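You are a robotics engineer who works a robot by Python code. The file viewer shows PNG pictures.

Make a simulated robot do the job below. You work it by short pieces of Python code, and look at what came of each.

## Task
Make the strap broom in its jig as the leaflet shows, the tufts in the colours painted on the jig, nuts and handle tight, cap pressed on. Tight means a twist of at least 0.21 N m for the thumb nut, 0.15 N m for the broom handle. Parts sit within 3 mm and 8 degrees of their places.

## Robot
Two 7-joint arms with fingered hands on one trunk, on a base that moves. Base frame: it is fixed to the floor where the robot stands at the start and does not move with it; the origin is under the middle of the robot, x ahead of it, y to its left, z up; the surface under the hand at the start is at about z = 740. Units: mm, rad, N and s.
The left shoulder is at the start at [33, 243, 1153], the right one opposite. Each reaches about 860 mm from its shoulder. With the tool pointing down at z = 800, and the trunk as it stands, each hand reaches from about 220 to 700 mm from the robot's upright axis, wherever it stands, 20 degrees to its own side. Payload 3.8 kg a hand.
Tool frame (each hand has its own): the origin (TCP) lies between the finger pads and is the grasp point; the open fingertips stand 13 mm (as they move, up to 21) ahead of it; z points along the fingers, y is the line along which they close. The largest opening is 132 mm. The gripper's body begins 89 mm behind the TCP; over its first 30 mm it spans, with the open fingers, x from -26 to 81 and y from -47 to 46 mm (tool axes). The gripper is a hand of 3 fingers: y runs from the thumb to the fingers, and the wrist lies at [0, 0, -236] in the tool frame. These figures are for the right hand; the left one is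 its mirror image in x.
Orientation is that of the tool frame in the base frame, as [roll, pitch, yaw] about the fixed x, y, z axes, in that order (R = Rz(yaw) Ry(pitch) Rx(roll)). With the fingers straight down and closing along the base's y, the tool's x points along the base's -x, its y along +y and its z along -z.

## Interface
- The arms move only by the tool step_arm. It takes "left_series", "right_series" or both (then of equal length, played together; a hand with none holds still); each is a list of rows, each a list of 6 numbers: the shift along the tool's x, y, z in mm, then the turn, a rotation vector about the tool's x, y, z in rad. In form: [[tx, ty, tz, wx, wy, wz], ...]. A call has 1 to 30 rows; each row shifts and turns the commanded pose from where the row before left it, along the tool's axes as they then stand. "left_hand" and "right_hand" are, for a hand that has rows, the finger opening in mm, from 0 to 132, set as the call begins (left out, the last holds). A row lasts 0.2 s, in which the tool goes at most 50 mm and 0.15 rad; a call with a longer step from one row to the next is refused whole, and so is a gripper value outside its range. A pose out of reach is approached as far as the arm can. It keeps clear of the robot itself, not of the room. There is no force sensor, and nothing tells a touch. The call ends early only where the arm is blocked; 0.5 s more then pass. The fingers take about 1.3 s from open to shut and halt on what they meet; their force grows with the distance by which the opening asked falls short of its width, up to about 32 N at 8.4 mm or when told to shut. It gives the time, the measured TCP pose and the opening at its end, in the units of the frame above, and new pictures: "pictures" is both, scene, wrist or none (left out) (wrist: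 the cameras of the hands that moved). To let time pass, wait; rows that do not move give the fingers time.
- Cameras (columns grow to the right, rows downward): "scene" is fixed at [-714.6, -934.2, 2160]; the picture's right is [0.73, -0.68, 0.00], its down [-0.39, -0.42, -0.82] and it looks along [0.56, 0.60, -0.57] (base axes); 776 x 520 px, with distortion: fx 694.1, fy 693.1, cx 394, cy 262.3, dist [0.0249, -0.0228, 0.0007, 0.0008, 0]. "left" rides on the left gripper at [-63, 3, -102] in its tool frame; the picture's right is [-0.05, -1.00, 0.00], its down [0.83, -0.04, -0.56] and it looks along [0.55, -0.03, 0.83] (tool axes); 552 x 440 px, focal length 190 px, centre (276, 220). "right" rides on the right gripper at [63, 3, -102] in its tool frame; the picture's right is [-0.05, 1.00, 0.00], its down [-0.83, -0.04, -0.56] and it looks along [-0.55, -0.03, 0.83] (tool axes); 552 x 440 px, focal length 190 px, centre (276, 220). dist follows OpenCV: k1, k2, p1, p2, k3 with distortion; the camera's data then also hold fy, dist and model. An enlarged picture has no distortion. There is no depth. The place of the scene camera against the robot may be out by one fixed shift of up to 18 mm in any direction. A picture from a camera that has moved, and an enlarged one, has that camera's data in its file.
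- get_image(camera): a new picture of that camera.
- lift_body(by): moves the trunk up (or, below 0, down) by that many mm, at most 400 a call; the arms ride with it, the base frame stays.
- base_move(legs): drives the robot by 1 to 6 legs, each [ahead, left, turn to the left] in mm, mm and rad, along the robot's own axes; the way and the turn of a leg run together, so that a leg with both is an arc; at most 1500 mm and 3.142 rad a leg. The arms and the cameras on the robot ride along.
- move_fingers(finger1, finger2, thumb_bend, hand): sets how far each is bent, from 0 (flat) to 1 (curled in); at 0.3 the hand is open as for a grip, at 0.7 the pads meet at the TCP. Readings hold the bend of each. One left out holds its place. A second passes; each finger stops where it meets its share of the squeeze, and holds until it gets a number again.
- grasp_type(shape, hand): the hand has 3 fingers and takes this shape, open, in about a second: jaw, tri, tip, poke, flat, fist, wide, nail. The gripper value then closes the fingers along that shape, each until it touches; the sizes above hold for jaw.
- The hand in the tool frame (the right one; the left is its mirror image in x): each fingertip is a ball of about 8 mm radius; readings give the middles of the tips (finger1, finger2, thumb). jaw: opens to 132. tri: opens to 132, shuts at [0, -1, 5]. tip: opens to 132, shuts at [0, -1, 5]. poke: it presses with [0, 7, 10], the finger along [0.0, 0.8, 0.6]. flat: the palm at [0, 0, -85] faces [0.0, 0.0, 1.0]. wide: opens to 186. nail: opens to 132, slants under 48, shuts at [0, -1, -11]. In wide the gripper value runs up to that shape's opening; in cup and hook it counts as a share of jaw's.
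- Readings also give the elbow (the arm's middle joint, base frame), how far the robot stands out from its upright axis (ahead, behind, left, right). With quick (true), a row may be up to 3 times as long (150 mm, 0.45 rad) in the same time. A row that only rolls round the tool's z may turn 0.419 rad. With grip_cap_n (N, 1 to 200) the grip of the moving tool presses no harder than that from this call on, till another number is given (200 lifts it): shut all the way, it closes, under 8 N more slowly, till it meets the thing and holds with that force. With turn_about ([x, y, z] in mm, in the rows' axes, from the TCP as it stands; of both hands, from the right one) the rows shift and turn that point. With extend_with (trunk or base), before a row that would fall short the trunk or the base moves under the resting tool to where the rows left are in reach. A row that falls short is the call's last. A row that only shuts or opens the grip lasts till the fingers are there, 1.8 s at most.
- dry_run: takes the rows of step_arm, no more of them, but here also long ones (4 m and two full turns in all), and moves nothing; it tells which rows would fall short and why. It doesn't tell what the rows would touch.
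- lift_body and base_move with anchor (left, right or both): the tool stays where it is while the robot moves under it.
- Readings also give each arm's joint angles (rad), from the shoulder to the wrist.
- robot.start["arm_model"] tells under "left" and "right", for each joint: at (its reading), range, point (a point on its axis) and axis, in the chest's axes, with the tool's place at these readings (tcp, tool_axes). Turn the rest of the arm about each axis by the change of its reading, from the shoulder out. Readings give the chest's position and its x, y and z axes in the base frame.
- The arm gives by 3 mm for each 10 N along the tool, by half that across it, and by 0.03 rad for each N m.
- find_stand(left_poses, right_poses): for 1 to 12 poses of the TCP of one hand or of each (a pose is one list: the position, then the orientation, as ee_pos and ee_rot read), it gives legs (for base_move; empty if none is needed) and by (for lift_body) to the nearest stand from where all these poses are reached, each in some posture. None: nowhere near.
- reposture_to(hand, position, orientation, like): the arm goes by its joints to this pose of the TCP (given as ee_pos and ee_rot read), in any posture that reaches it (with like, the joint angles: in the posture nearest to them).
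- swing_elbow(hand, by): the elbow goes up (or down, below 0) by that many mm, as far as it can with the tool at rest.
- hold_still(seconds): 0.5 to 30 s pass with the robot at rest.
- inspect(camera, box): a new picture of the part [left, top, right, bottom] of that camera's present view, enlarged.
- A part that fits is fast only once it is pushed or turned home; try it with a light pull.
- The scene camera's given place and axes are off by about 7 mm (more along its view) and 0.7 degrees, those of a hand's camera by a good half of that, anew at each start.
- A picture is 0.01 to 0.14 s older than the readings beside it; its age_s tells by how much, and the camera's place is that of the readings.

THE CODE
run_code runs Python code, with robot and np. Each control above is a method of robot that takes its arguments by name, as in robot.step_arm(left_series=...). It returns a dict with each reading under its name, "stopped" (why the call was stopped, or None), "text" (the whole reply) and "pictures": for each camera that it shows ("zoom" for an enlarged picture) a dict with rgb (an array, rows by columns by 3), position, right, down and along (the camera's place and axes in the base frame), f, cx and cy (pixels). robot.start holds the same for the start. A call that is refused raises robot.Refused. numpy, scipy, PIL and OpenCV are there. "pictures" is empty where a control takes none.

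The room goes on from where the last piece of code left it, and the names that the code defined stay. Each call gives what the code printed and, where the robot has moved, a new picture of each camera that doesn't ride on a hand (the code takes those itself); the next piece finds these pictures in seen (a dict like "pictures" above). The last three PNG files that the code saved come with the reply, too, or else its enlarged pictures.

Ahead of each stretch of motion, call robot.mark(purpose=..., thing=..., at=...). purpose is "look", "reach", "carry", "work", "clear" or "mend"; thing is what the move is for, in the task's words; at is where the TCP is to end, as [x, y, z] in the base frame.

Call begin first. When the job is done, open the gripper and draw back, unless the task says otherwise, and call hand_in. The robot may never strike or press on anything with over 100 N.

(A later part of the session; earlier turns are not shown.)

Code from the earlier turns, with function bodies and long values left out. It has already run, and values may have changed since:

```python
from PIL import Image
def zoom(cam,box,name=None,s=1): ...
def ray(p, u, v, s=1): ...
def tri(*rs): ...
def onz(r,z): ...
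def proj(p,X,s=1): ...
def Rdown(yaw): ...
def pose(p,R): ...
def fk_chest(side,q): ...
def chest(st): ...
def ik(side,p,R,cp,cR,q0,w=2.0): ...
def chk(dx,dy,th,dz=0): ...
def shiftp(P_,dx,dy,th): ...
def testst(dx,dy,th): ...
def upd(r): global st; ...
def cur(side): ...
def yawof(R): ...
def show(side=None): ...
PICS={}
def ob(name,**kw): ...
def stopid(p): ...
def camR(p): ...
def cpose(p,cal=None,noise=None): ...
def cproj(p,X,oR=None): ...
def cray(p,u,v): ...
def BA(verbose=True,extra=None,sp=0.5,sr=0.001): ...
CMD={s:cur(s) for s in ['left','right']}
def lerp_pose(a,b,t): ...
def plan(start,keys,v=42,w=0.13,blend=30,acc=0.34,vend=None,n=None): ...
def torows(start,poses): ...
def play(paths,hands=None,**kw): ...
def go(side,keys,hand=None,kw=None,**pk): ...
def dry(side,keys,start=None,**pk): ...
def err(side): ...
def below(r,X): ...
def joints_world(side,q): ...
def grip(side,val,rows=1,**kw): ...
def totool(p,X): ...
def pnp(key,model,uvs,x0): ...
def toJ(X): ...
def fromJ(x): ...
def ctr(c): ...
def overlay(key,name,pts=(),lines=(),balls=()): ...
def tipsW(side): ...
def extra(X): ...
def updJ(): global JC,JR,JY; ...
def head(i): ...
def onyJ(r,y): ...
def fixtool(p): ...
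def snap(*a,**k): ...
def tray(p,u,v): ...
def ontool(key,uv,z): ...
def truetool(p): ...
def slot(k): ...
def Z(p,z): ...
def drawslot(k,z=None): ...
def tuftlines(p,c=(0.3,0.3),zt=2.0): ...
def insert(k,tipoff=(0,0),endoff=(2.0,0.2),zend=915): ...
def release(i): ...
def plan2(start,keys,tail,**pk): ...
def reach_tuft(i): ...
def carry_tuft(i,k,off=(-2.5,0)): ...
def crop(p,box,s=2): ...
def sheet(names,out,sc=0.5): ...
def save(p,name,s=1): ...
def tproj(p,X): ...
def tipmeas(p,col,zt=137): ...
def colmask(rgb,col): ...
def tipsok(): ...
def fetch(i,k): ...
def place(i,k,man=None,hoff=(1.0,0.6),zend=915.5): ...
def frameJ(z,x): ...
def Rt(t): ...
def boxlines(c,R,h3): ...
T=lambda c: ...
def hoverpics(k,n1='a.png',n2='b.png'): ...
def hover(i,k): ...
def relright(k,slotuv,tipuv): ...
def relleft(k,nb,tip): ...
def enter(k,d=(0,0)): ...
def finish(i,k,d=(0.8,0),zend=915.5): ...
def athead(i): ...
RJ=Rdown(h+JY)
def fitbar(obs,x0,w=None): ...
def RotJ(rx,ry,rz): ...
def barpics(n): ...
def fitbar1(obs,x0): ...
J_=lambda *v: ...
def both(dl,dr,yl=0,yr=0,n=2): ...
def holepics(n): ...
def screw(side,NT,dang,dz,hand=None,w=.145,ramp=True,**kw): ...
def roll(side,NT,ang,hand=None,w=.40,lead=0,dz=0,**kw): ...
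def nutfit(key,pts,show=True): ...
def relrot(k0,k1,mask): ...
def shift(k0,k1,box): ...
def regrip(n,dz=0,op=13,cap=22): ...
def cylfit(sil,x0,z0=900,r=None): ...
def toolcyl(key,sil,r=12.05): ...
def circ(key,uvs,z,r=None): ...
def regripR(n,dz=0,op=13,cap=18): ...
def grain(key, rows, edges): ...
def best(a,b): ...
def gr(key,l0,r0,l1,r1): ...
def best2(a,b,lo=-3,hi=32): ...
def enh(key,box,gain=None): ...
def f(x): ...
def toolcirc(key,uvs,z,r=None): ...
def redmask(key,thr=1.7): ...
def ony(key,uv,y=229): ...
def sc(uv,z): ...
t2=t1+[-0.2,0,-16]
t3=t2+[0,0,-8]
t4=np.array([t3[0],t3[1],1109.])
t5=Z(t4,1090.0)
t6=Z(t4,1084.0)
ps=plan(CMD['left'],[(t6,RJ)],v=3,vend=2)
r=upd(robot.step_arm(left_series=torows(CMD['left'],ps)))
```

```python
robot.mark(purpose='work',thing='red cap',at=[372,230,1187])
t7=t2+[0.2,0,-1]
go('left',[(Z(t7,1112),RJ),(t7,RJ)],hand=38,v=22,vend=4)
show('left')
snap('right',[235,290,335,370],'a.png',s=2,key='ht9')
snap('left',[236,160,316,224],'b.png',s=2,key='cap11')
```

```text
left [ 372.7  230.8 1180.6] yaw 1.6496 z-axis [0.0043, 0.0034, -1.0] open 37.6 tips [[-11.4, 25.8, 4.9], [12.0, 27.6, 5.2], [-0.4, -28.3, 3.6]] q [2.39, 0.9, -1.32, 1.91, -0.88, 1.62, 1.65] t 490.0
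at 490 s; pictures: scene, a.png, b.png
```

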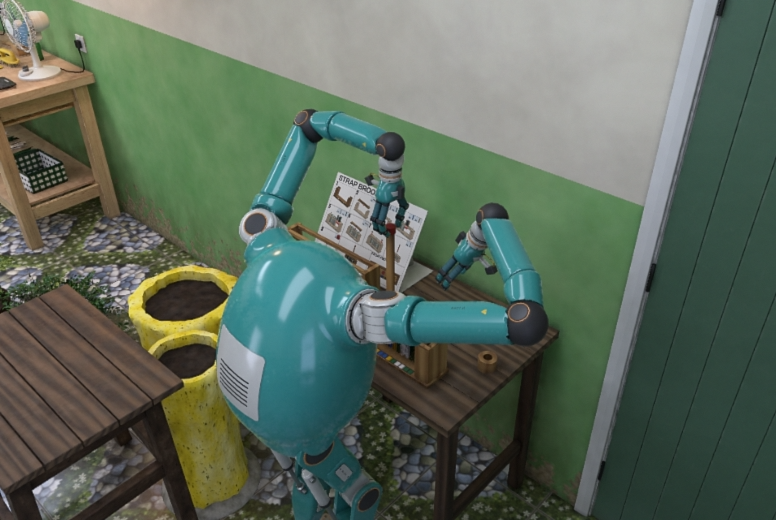

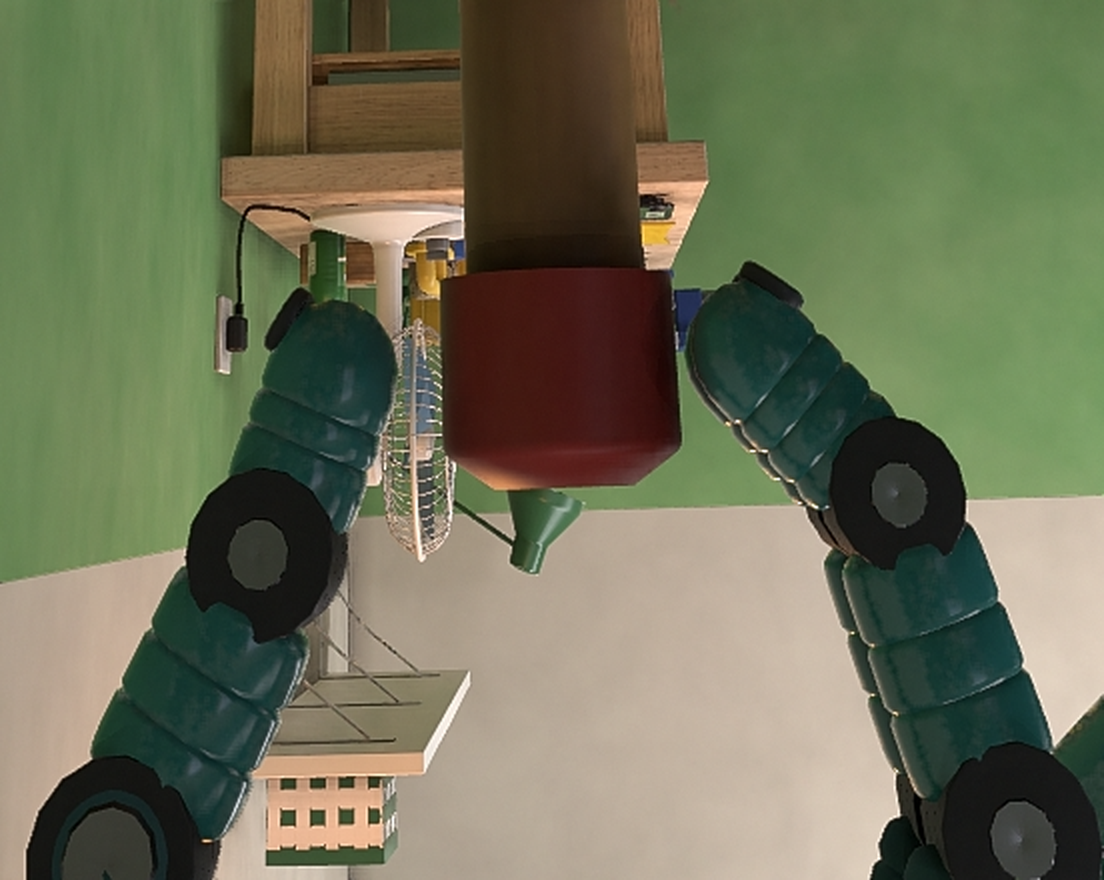

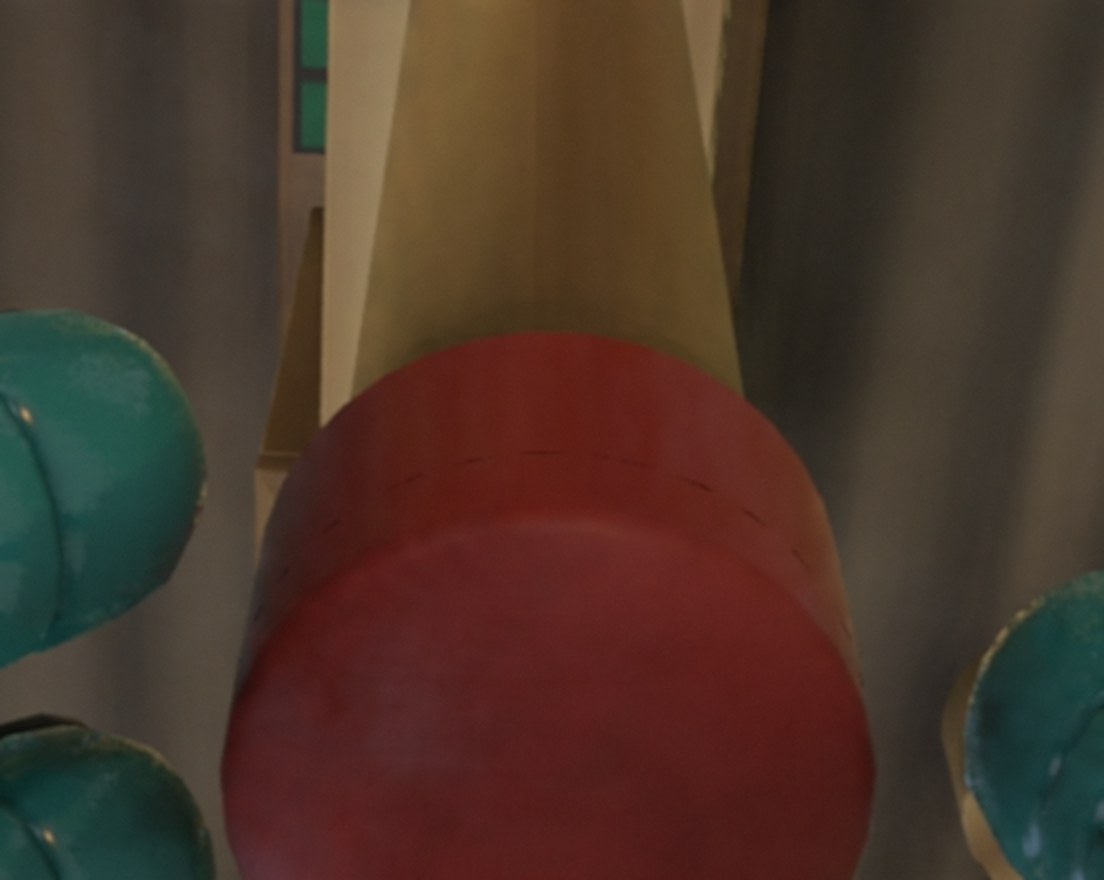

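```python
grip('left',22.0,grip_cap_n=3)
show('left')
snap('right',[235,290,335,370],'a.png',s=2,key='ht10')
go('left',[(t7+[0,0,5],RJ)],v=3,vend=2)
show('left');print(cur('left')[0]-CMD['left'][0])
snap('right',[235,290,335,370],'b.png',s=2,key='ht11')
```

```text
left [ 372.4  231.  1180.6] yaw 1.6496 z-axis [0.0043, 0.0034, -1.0] open 25.4 tips [[-12.2, 20.7, 5.1], [11.7, 21.7, 4.7], [0.2, -20.8, 3.8]] q [2.39, 0.9, -1.32, 1.91, -0.87, 1.62, 1.65] t 491.0
left [ 373.1  230.1 1185.6] yaw 1.6506 z-axis [0.0043, 0.0034, -1.0] open 24.4 tips [[-12.2, 20.7, 5.1], [11.7, 19.9, 5.5], [0.2, -20.8, 3.8]] q [2.4, 0.9, -1.31, 1.9, -0.87, 1.63, 1.64] t 491.9
[ 1.8 -0.5 -0.6]
at 492 s; pictures: scene, a.png, b.png
```

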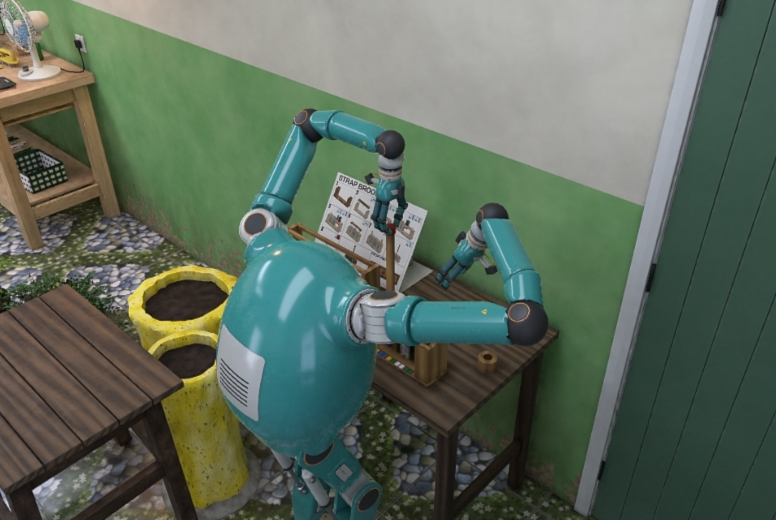

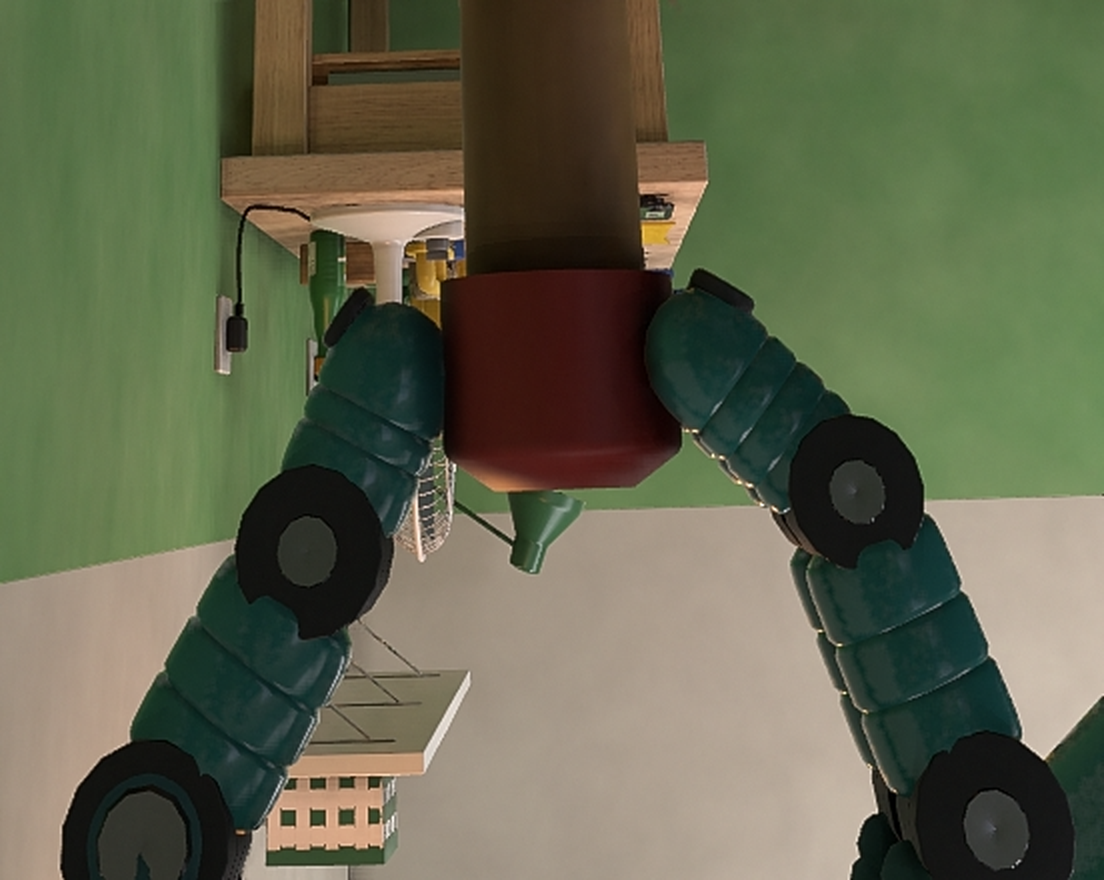

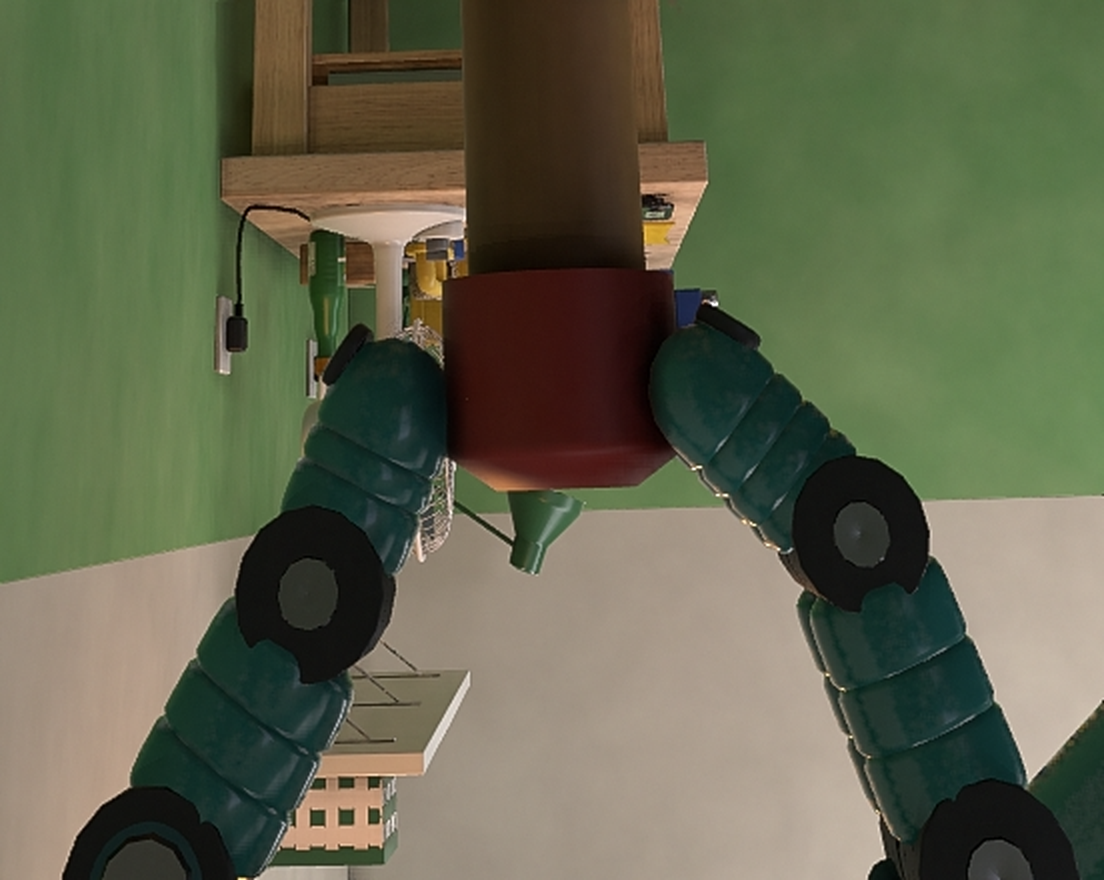

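```python
tE=np.array([358.,450,1160])
KE=[(t7+[0,0,32],RJ),(np.array([368.,310,1215]),RJ),(tE,RJ)]
r=dry('left',KE,blend=25)
assert 'every row is in reach' in r['text']
robot.mark(purpose='clear',thing='red cap',at=tE.tolist())
ps=[CMD['left']]+plan(CMD['left'],KE,blend=25)
play({'left':ps},{'left':64},grip_cap_n=200)
show('left');show('right')
snap('left',None,'a.png',s=2,key='finL')
snap('right',None,'b.png',s=2,key='finR')
snap('scene',[320,200,500,400],'c.png',s=2,key='finS')
```

```text
8 rows: every row is in reach
left fingertips at the last pose, as now bent (base frame): [[337.0, 459.0, 1156.0], [339.0, 435.0, 1156.0], [379.0, 450.0, 1157.0]]
left [ 358.2  449.9 1161.8] yaw 1.6496 z-axis [0.0044, 0.0024, -1.0] open 63.9 tips [[-11.6, 39.9, 6.1], [12.2, 39.9, 5.1], [0.6, -40.8, 5.0]] q [2.29, 1.62, -1.3, 2.23, -0.86, 1.78, 1.26] t 495.1
right [ 389.3   15.  1124.4] yaw 1.6391 z-axis [-0.0323, 0.4293, -0.9026] open 60.0 tips [[11.5, 37.9, 5.1], [-12.6, 37.9, 5.2], [0.5, -39.3, 4.4]] q [1.66, 1.67, -0.85, 2.21, 2.32, -1.42, -2.16] t 495.1
at 495 s; pictures: scene, a.png, b.png, c.png
```

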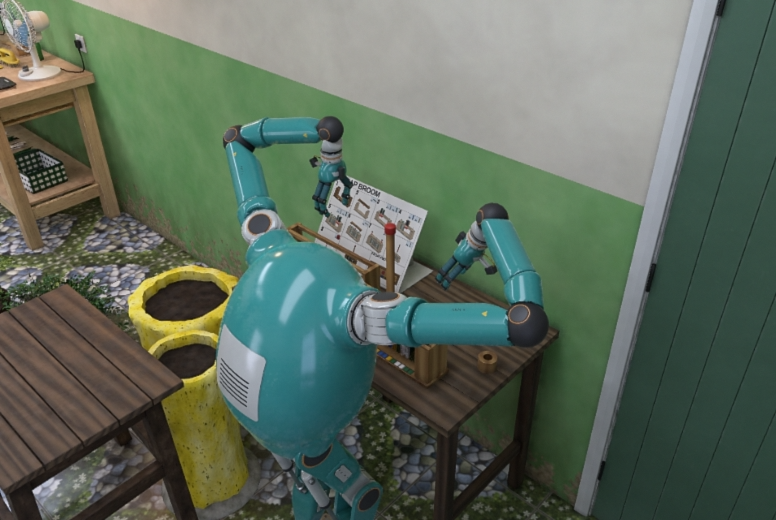

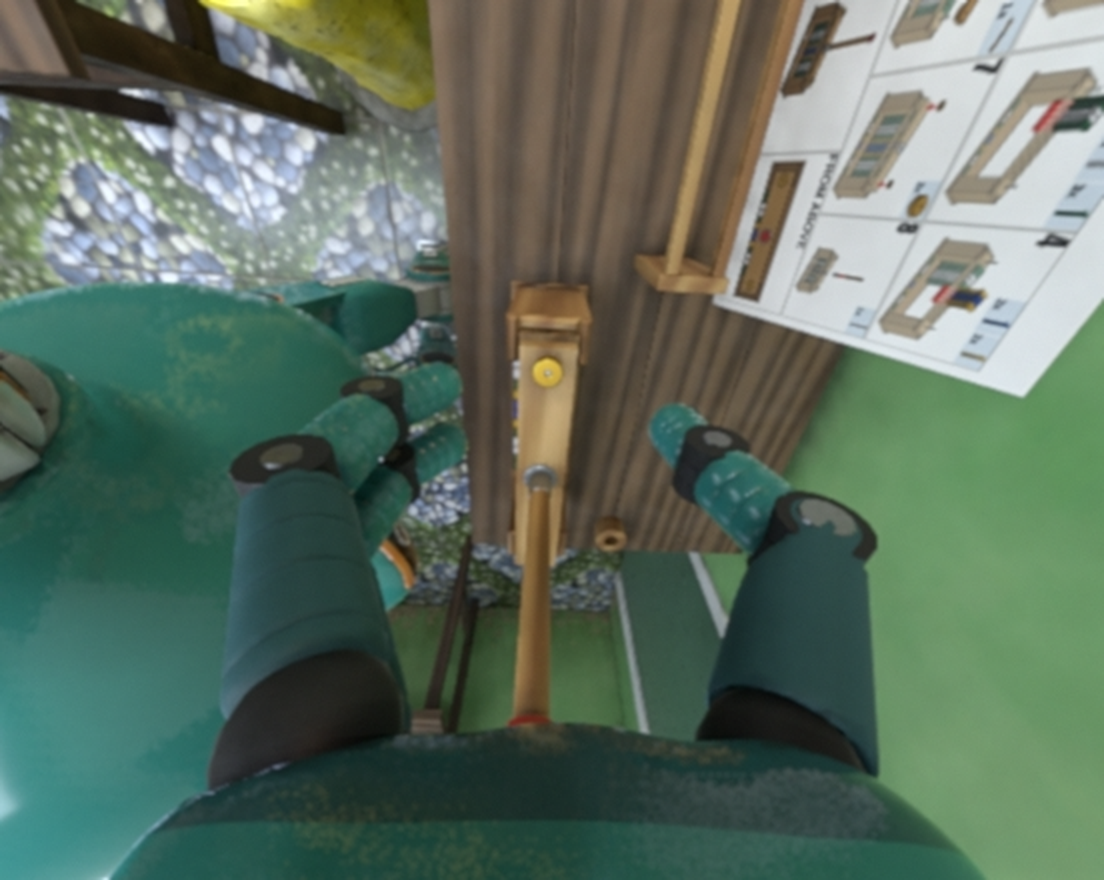

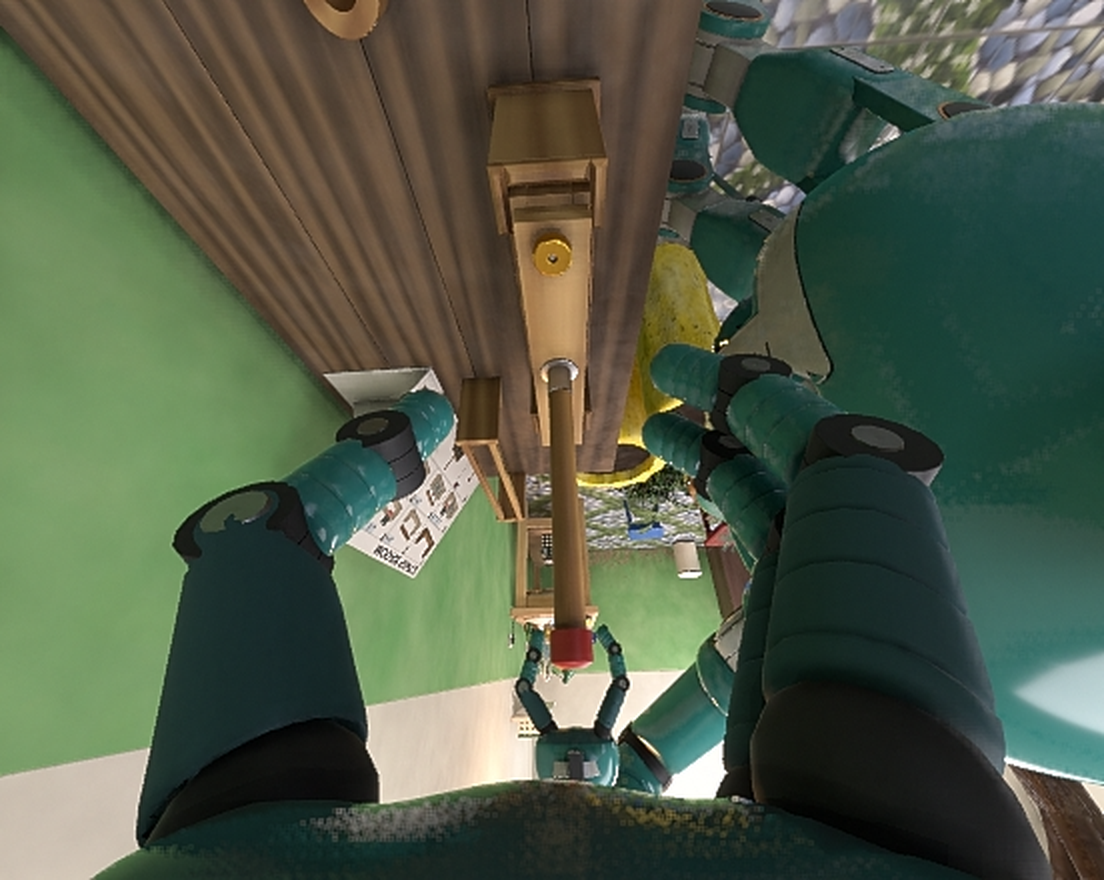

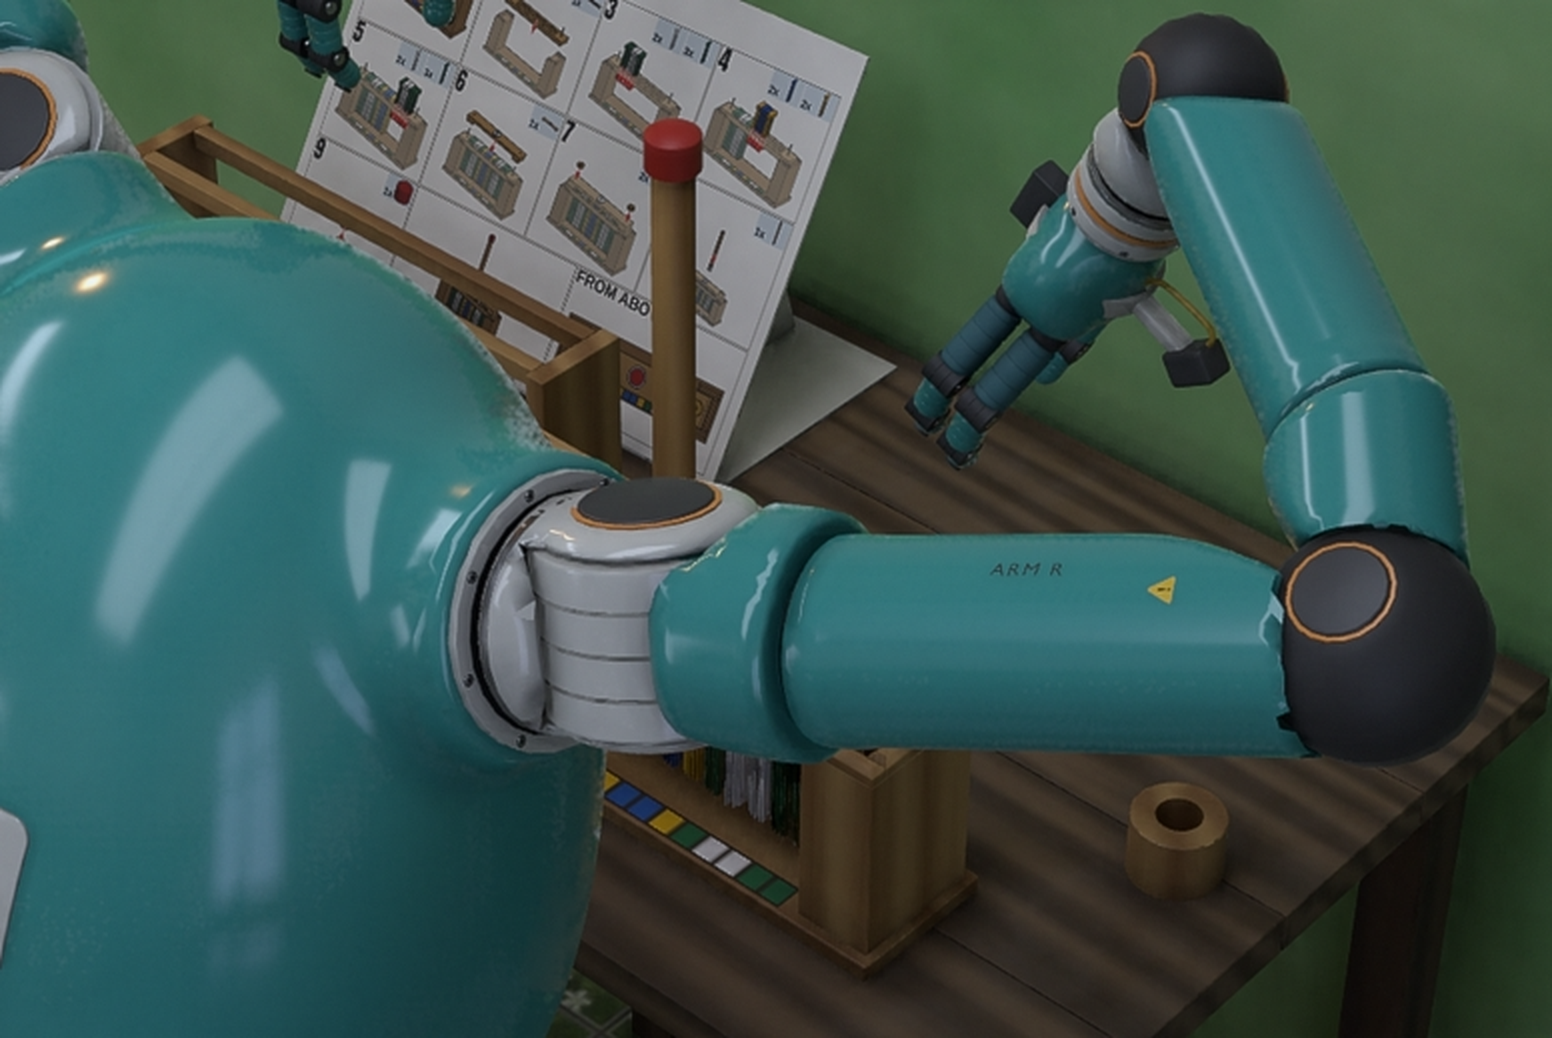

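```python
snap('right',[215,70,345,210],None if False else 'x1.png',s=1,key='f1')
snap('right',[255,300,320,350],'x2.png',s=1,key='f2')
snap('left',[225,135,325,255],'x3.png',s=1,key='f3')
snap('left',[345,0,505,170],'x4.png',s=1,key='f4')
ims=[Image.fromarray(PICS[k]['rgb'].astype(np.uint8)) for k in('f1','f2','f3','f4')]
W,H=ims[0].size
S=Image.new('RGB',(2*W,2*H))
for i,im in enumerate(ims): S.paste(im,((i%2)*W,(i//2)*H))
import os
for k in('x1','x2','x3','x4'): os.remove(k+'.png')
S.resize((int(W*2.8),int(H*2.8)),Image.LANCZOS).save('a.png')
```

```text
at 495 s; pictures: a.png
```

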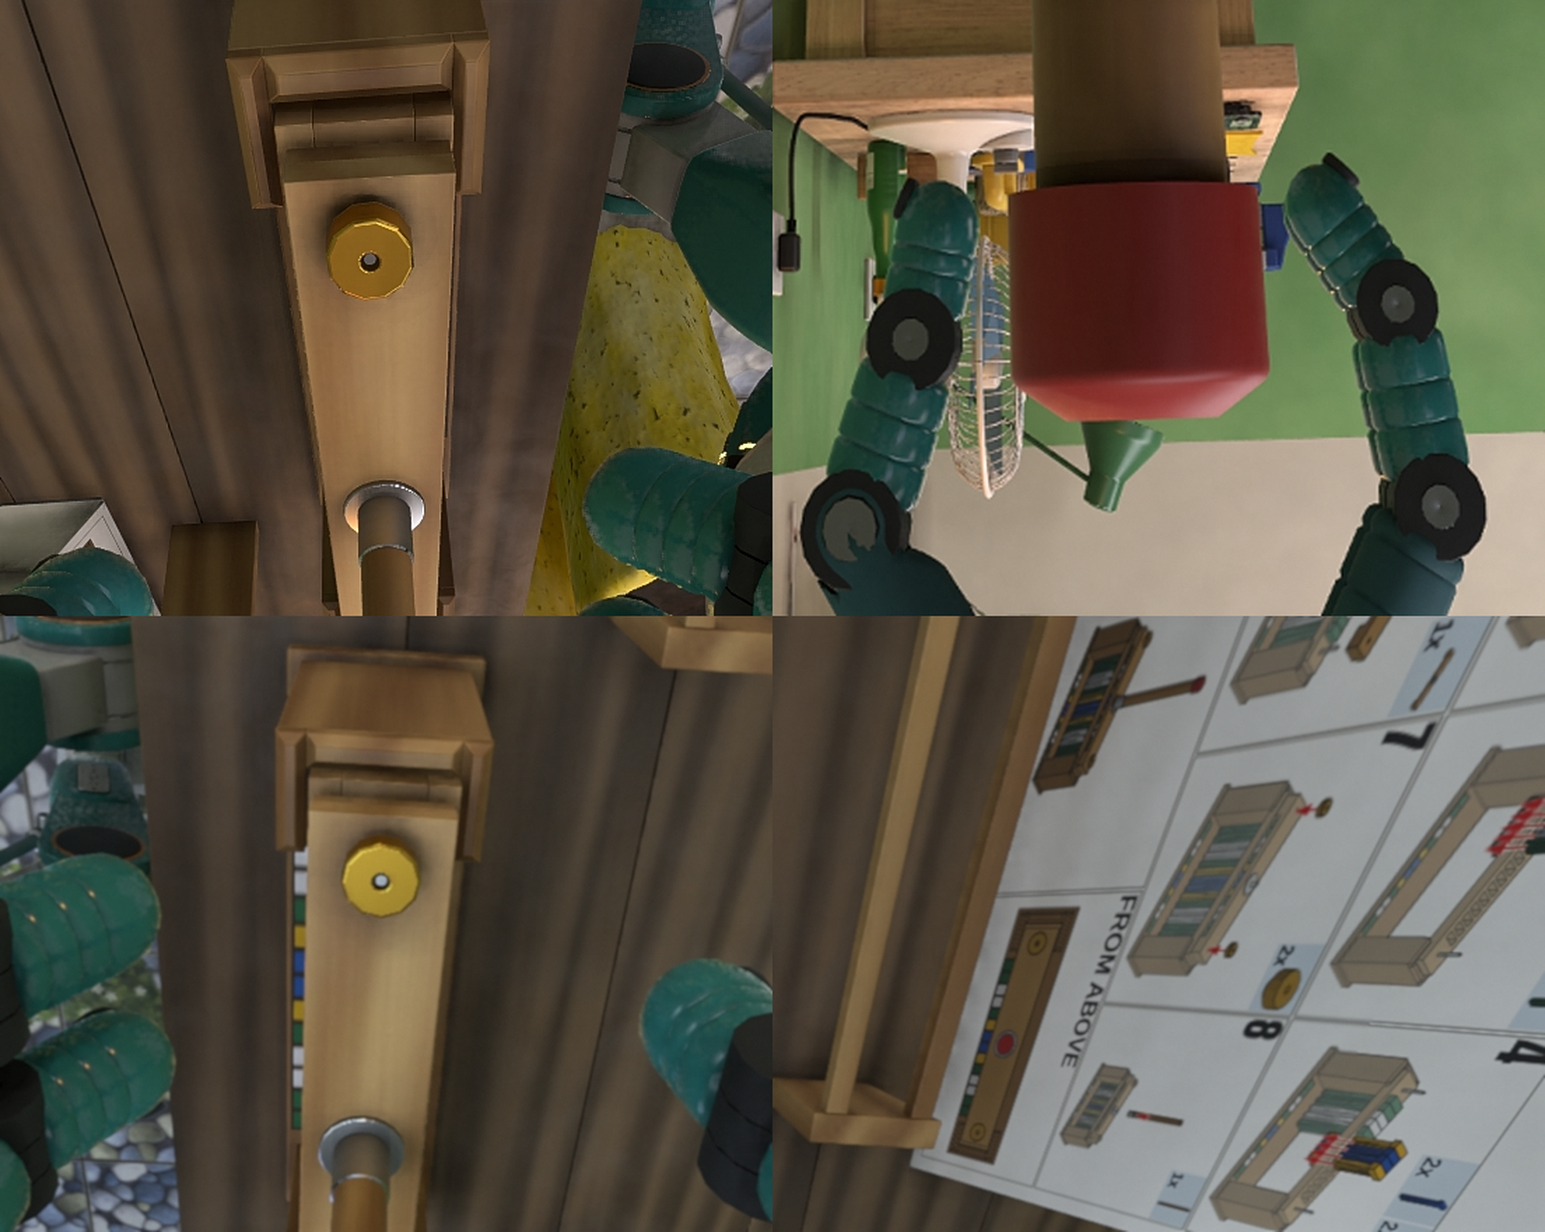

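Request:
hand_in()

```text
Handed in.
```

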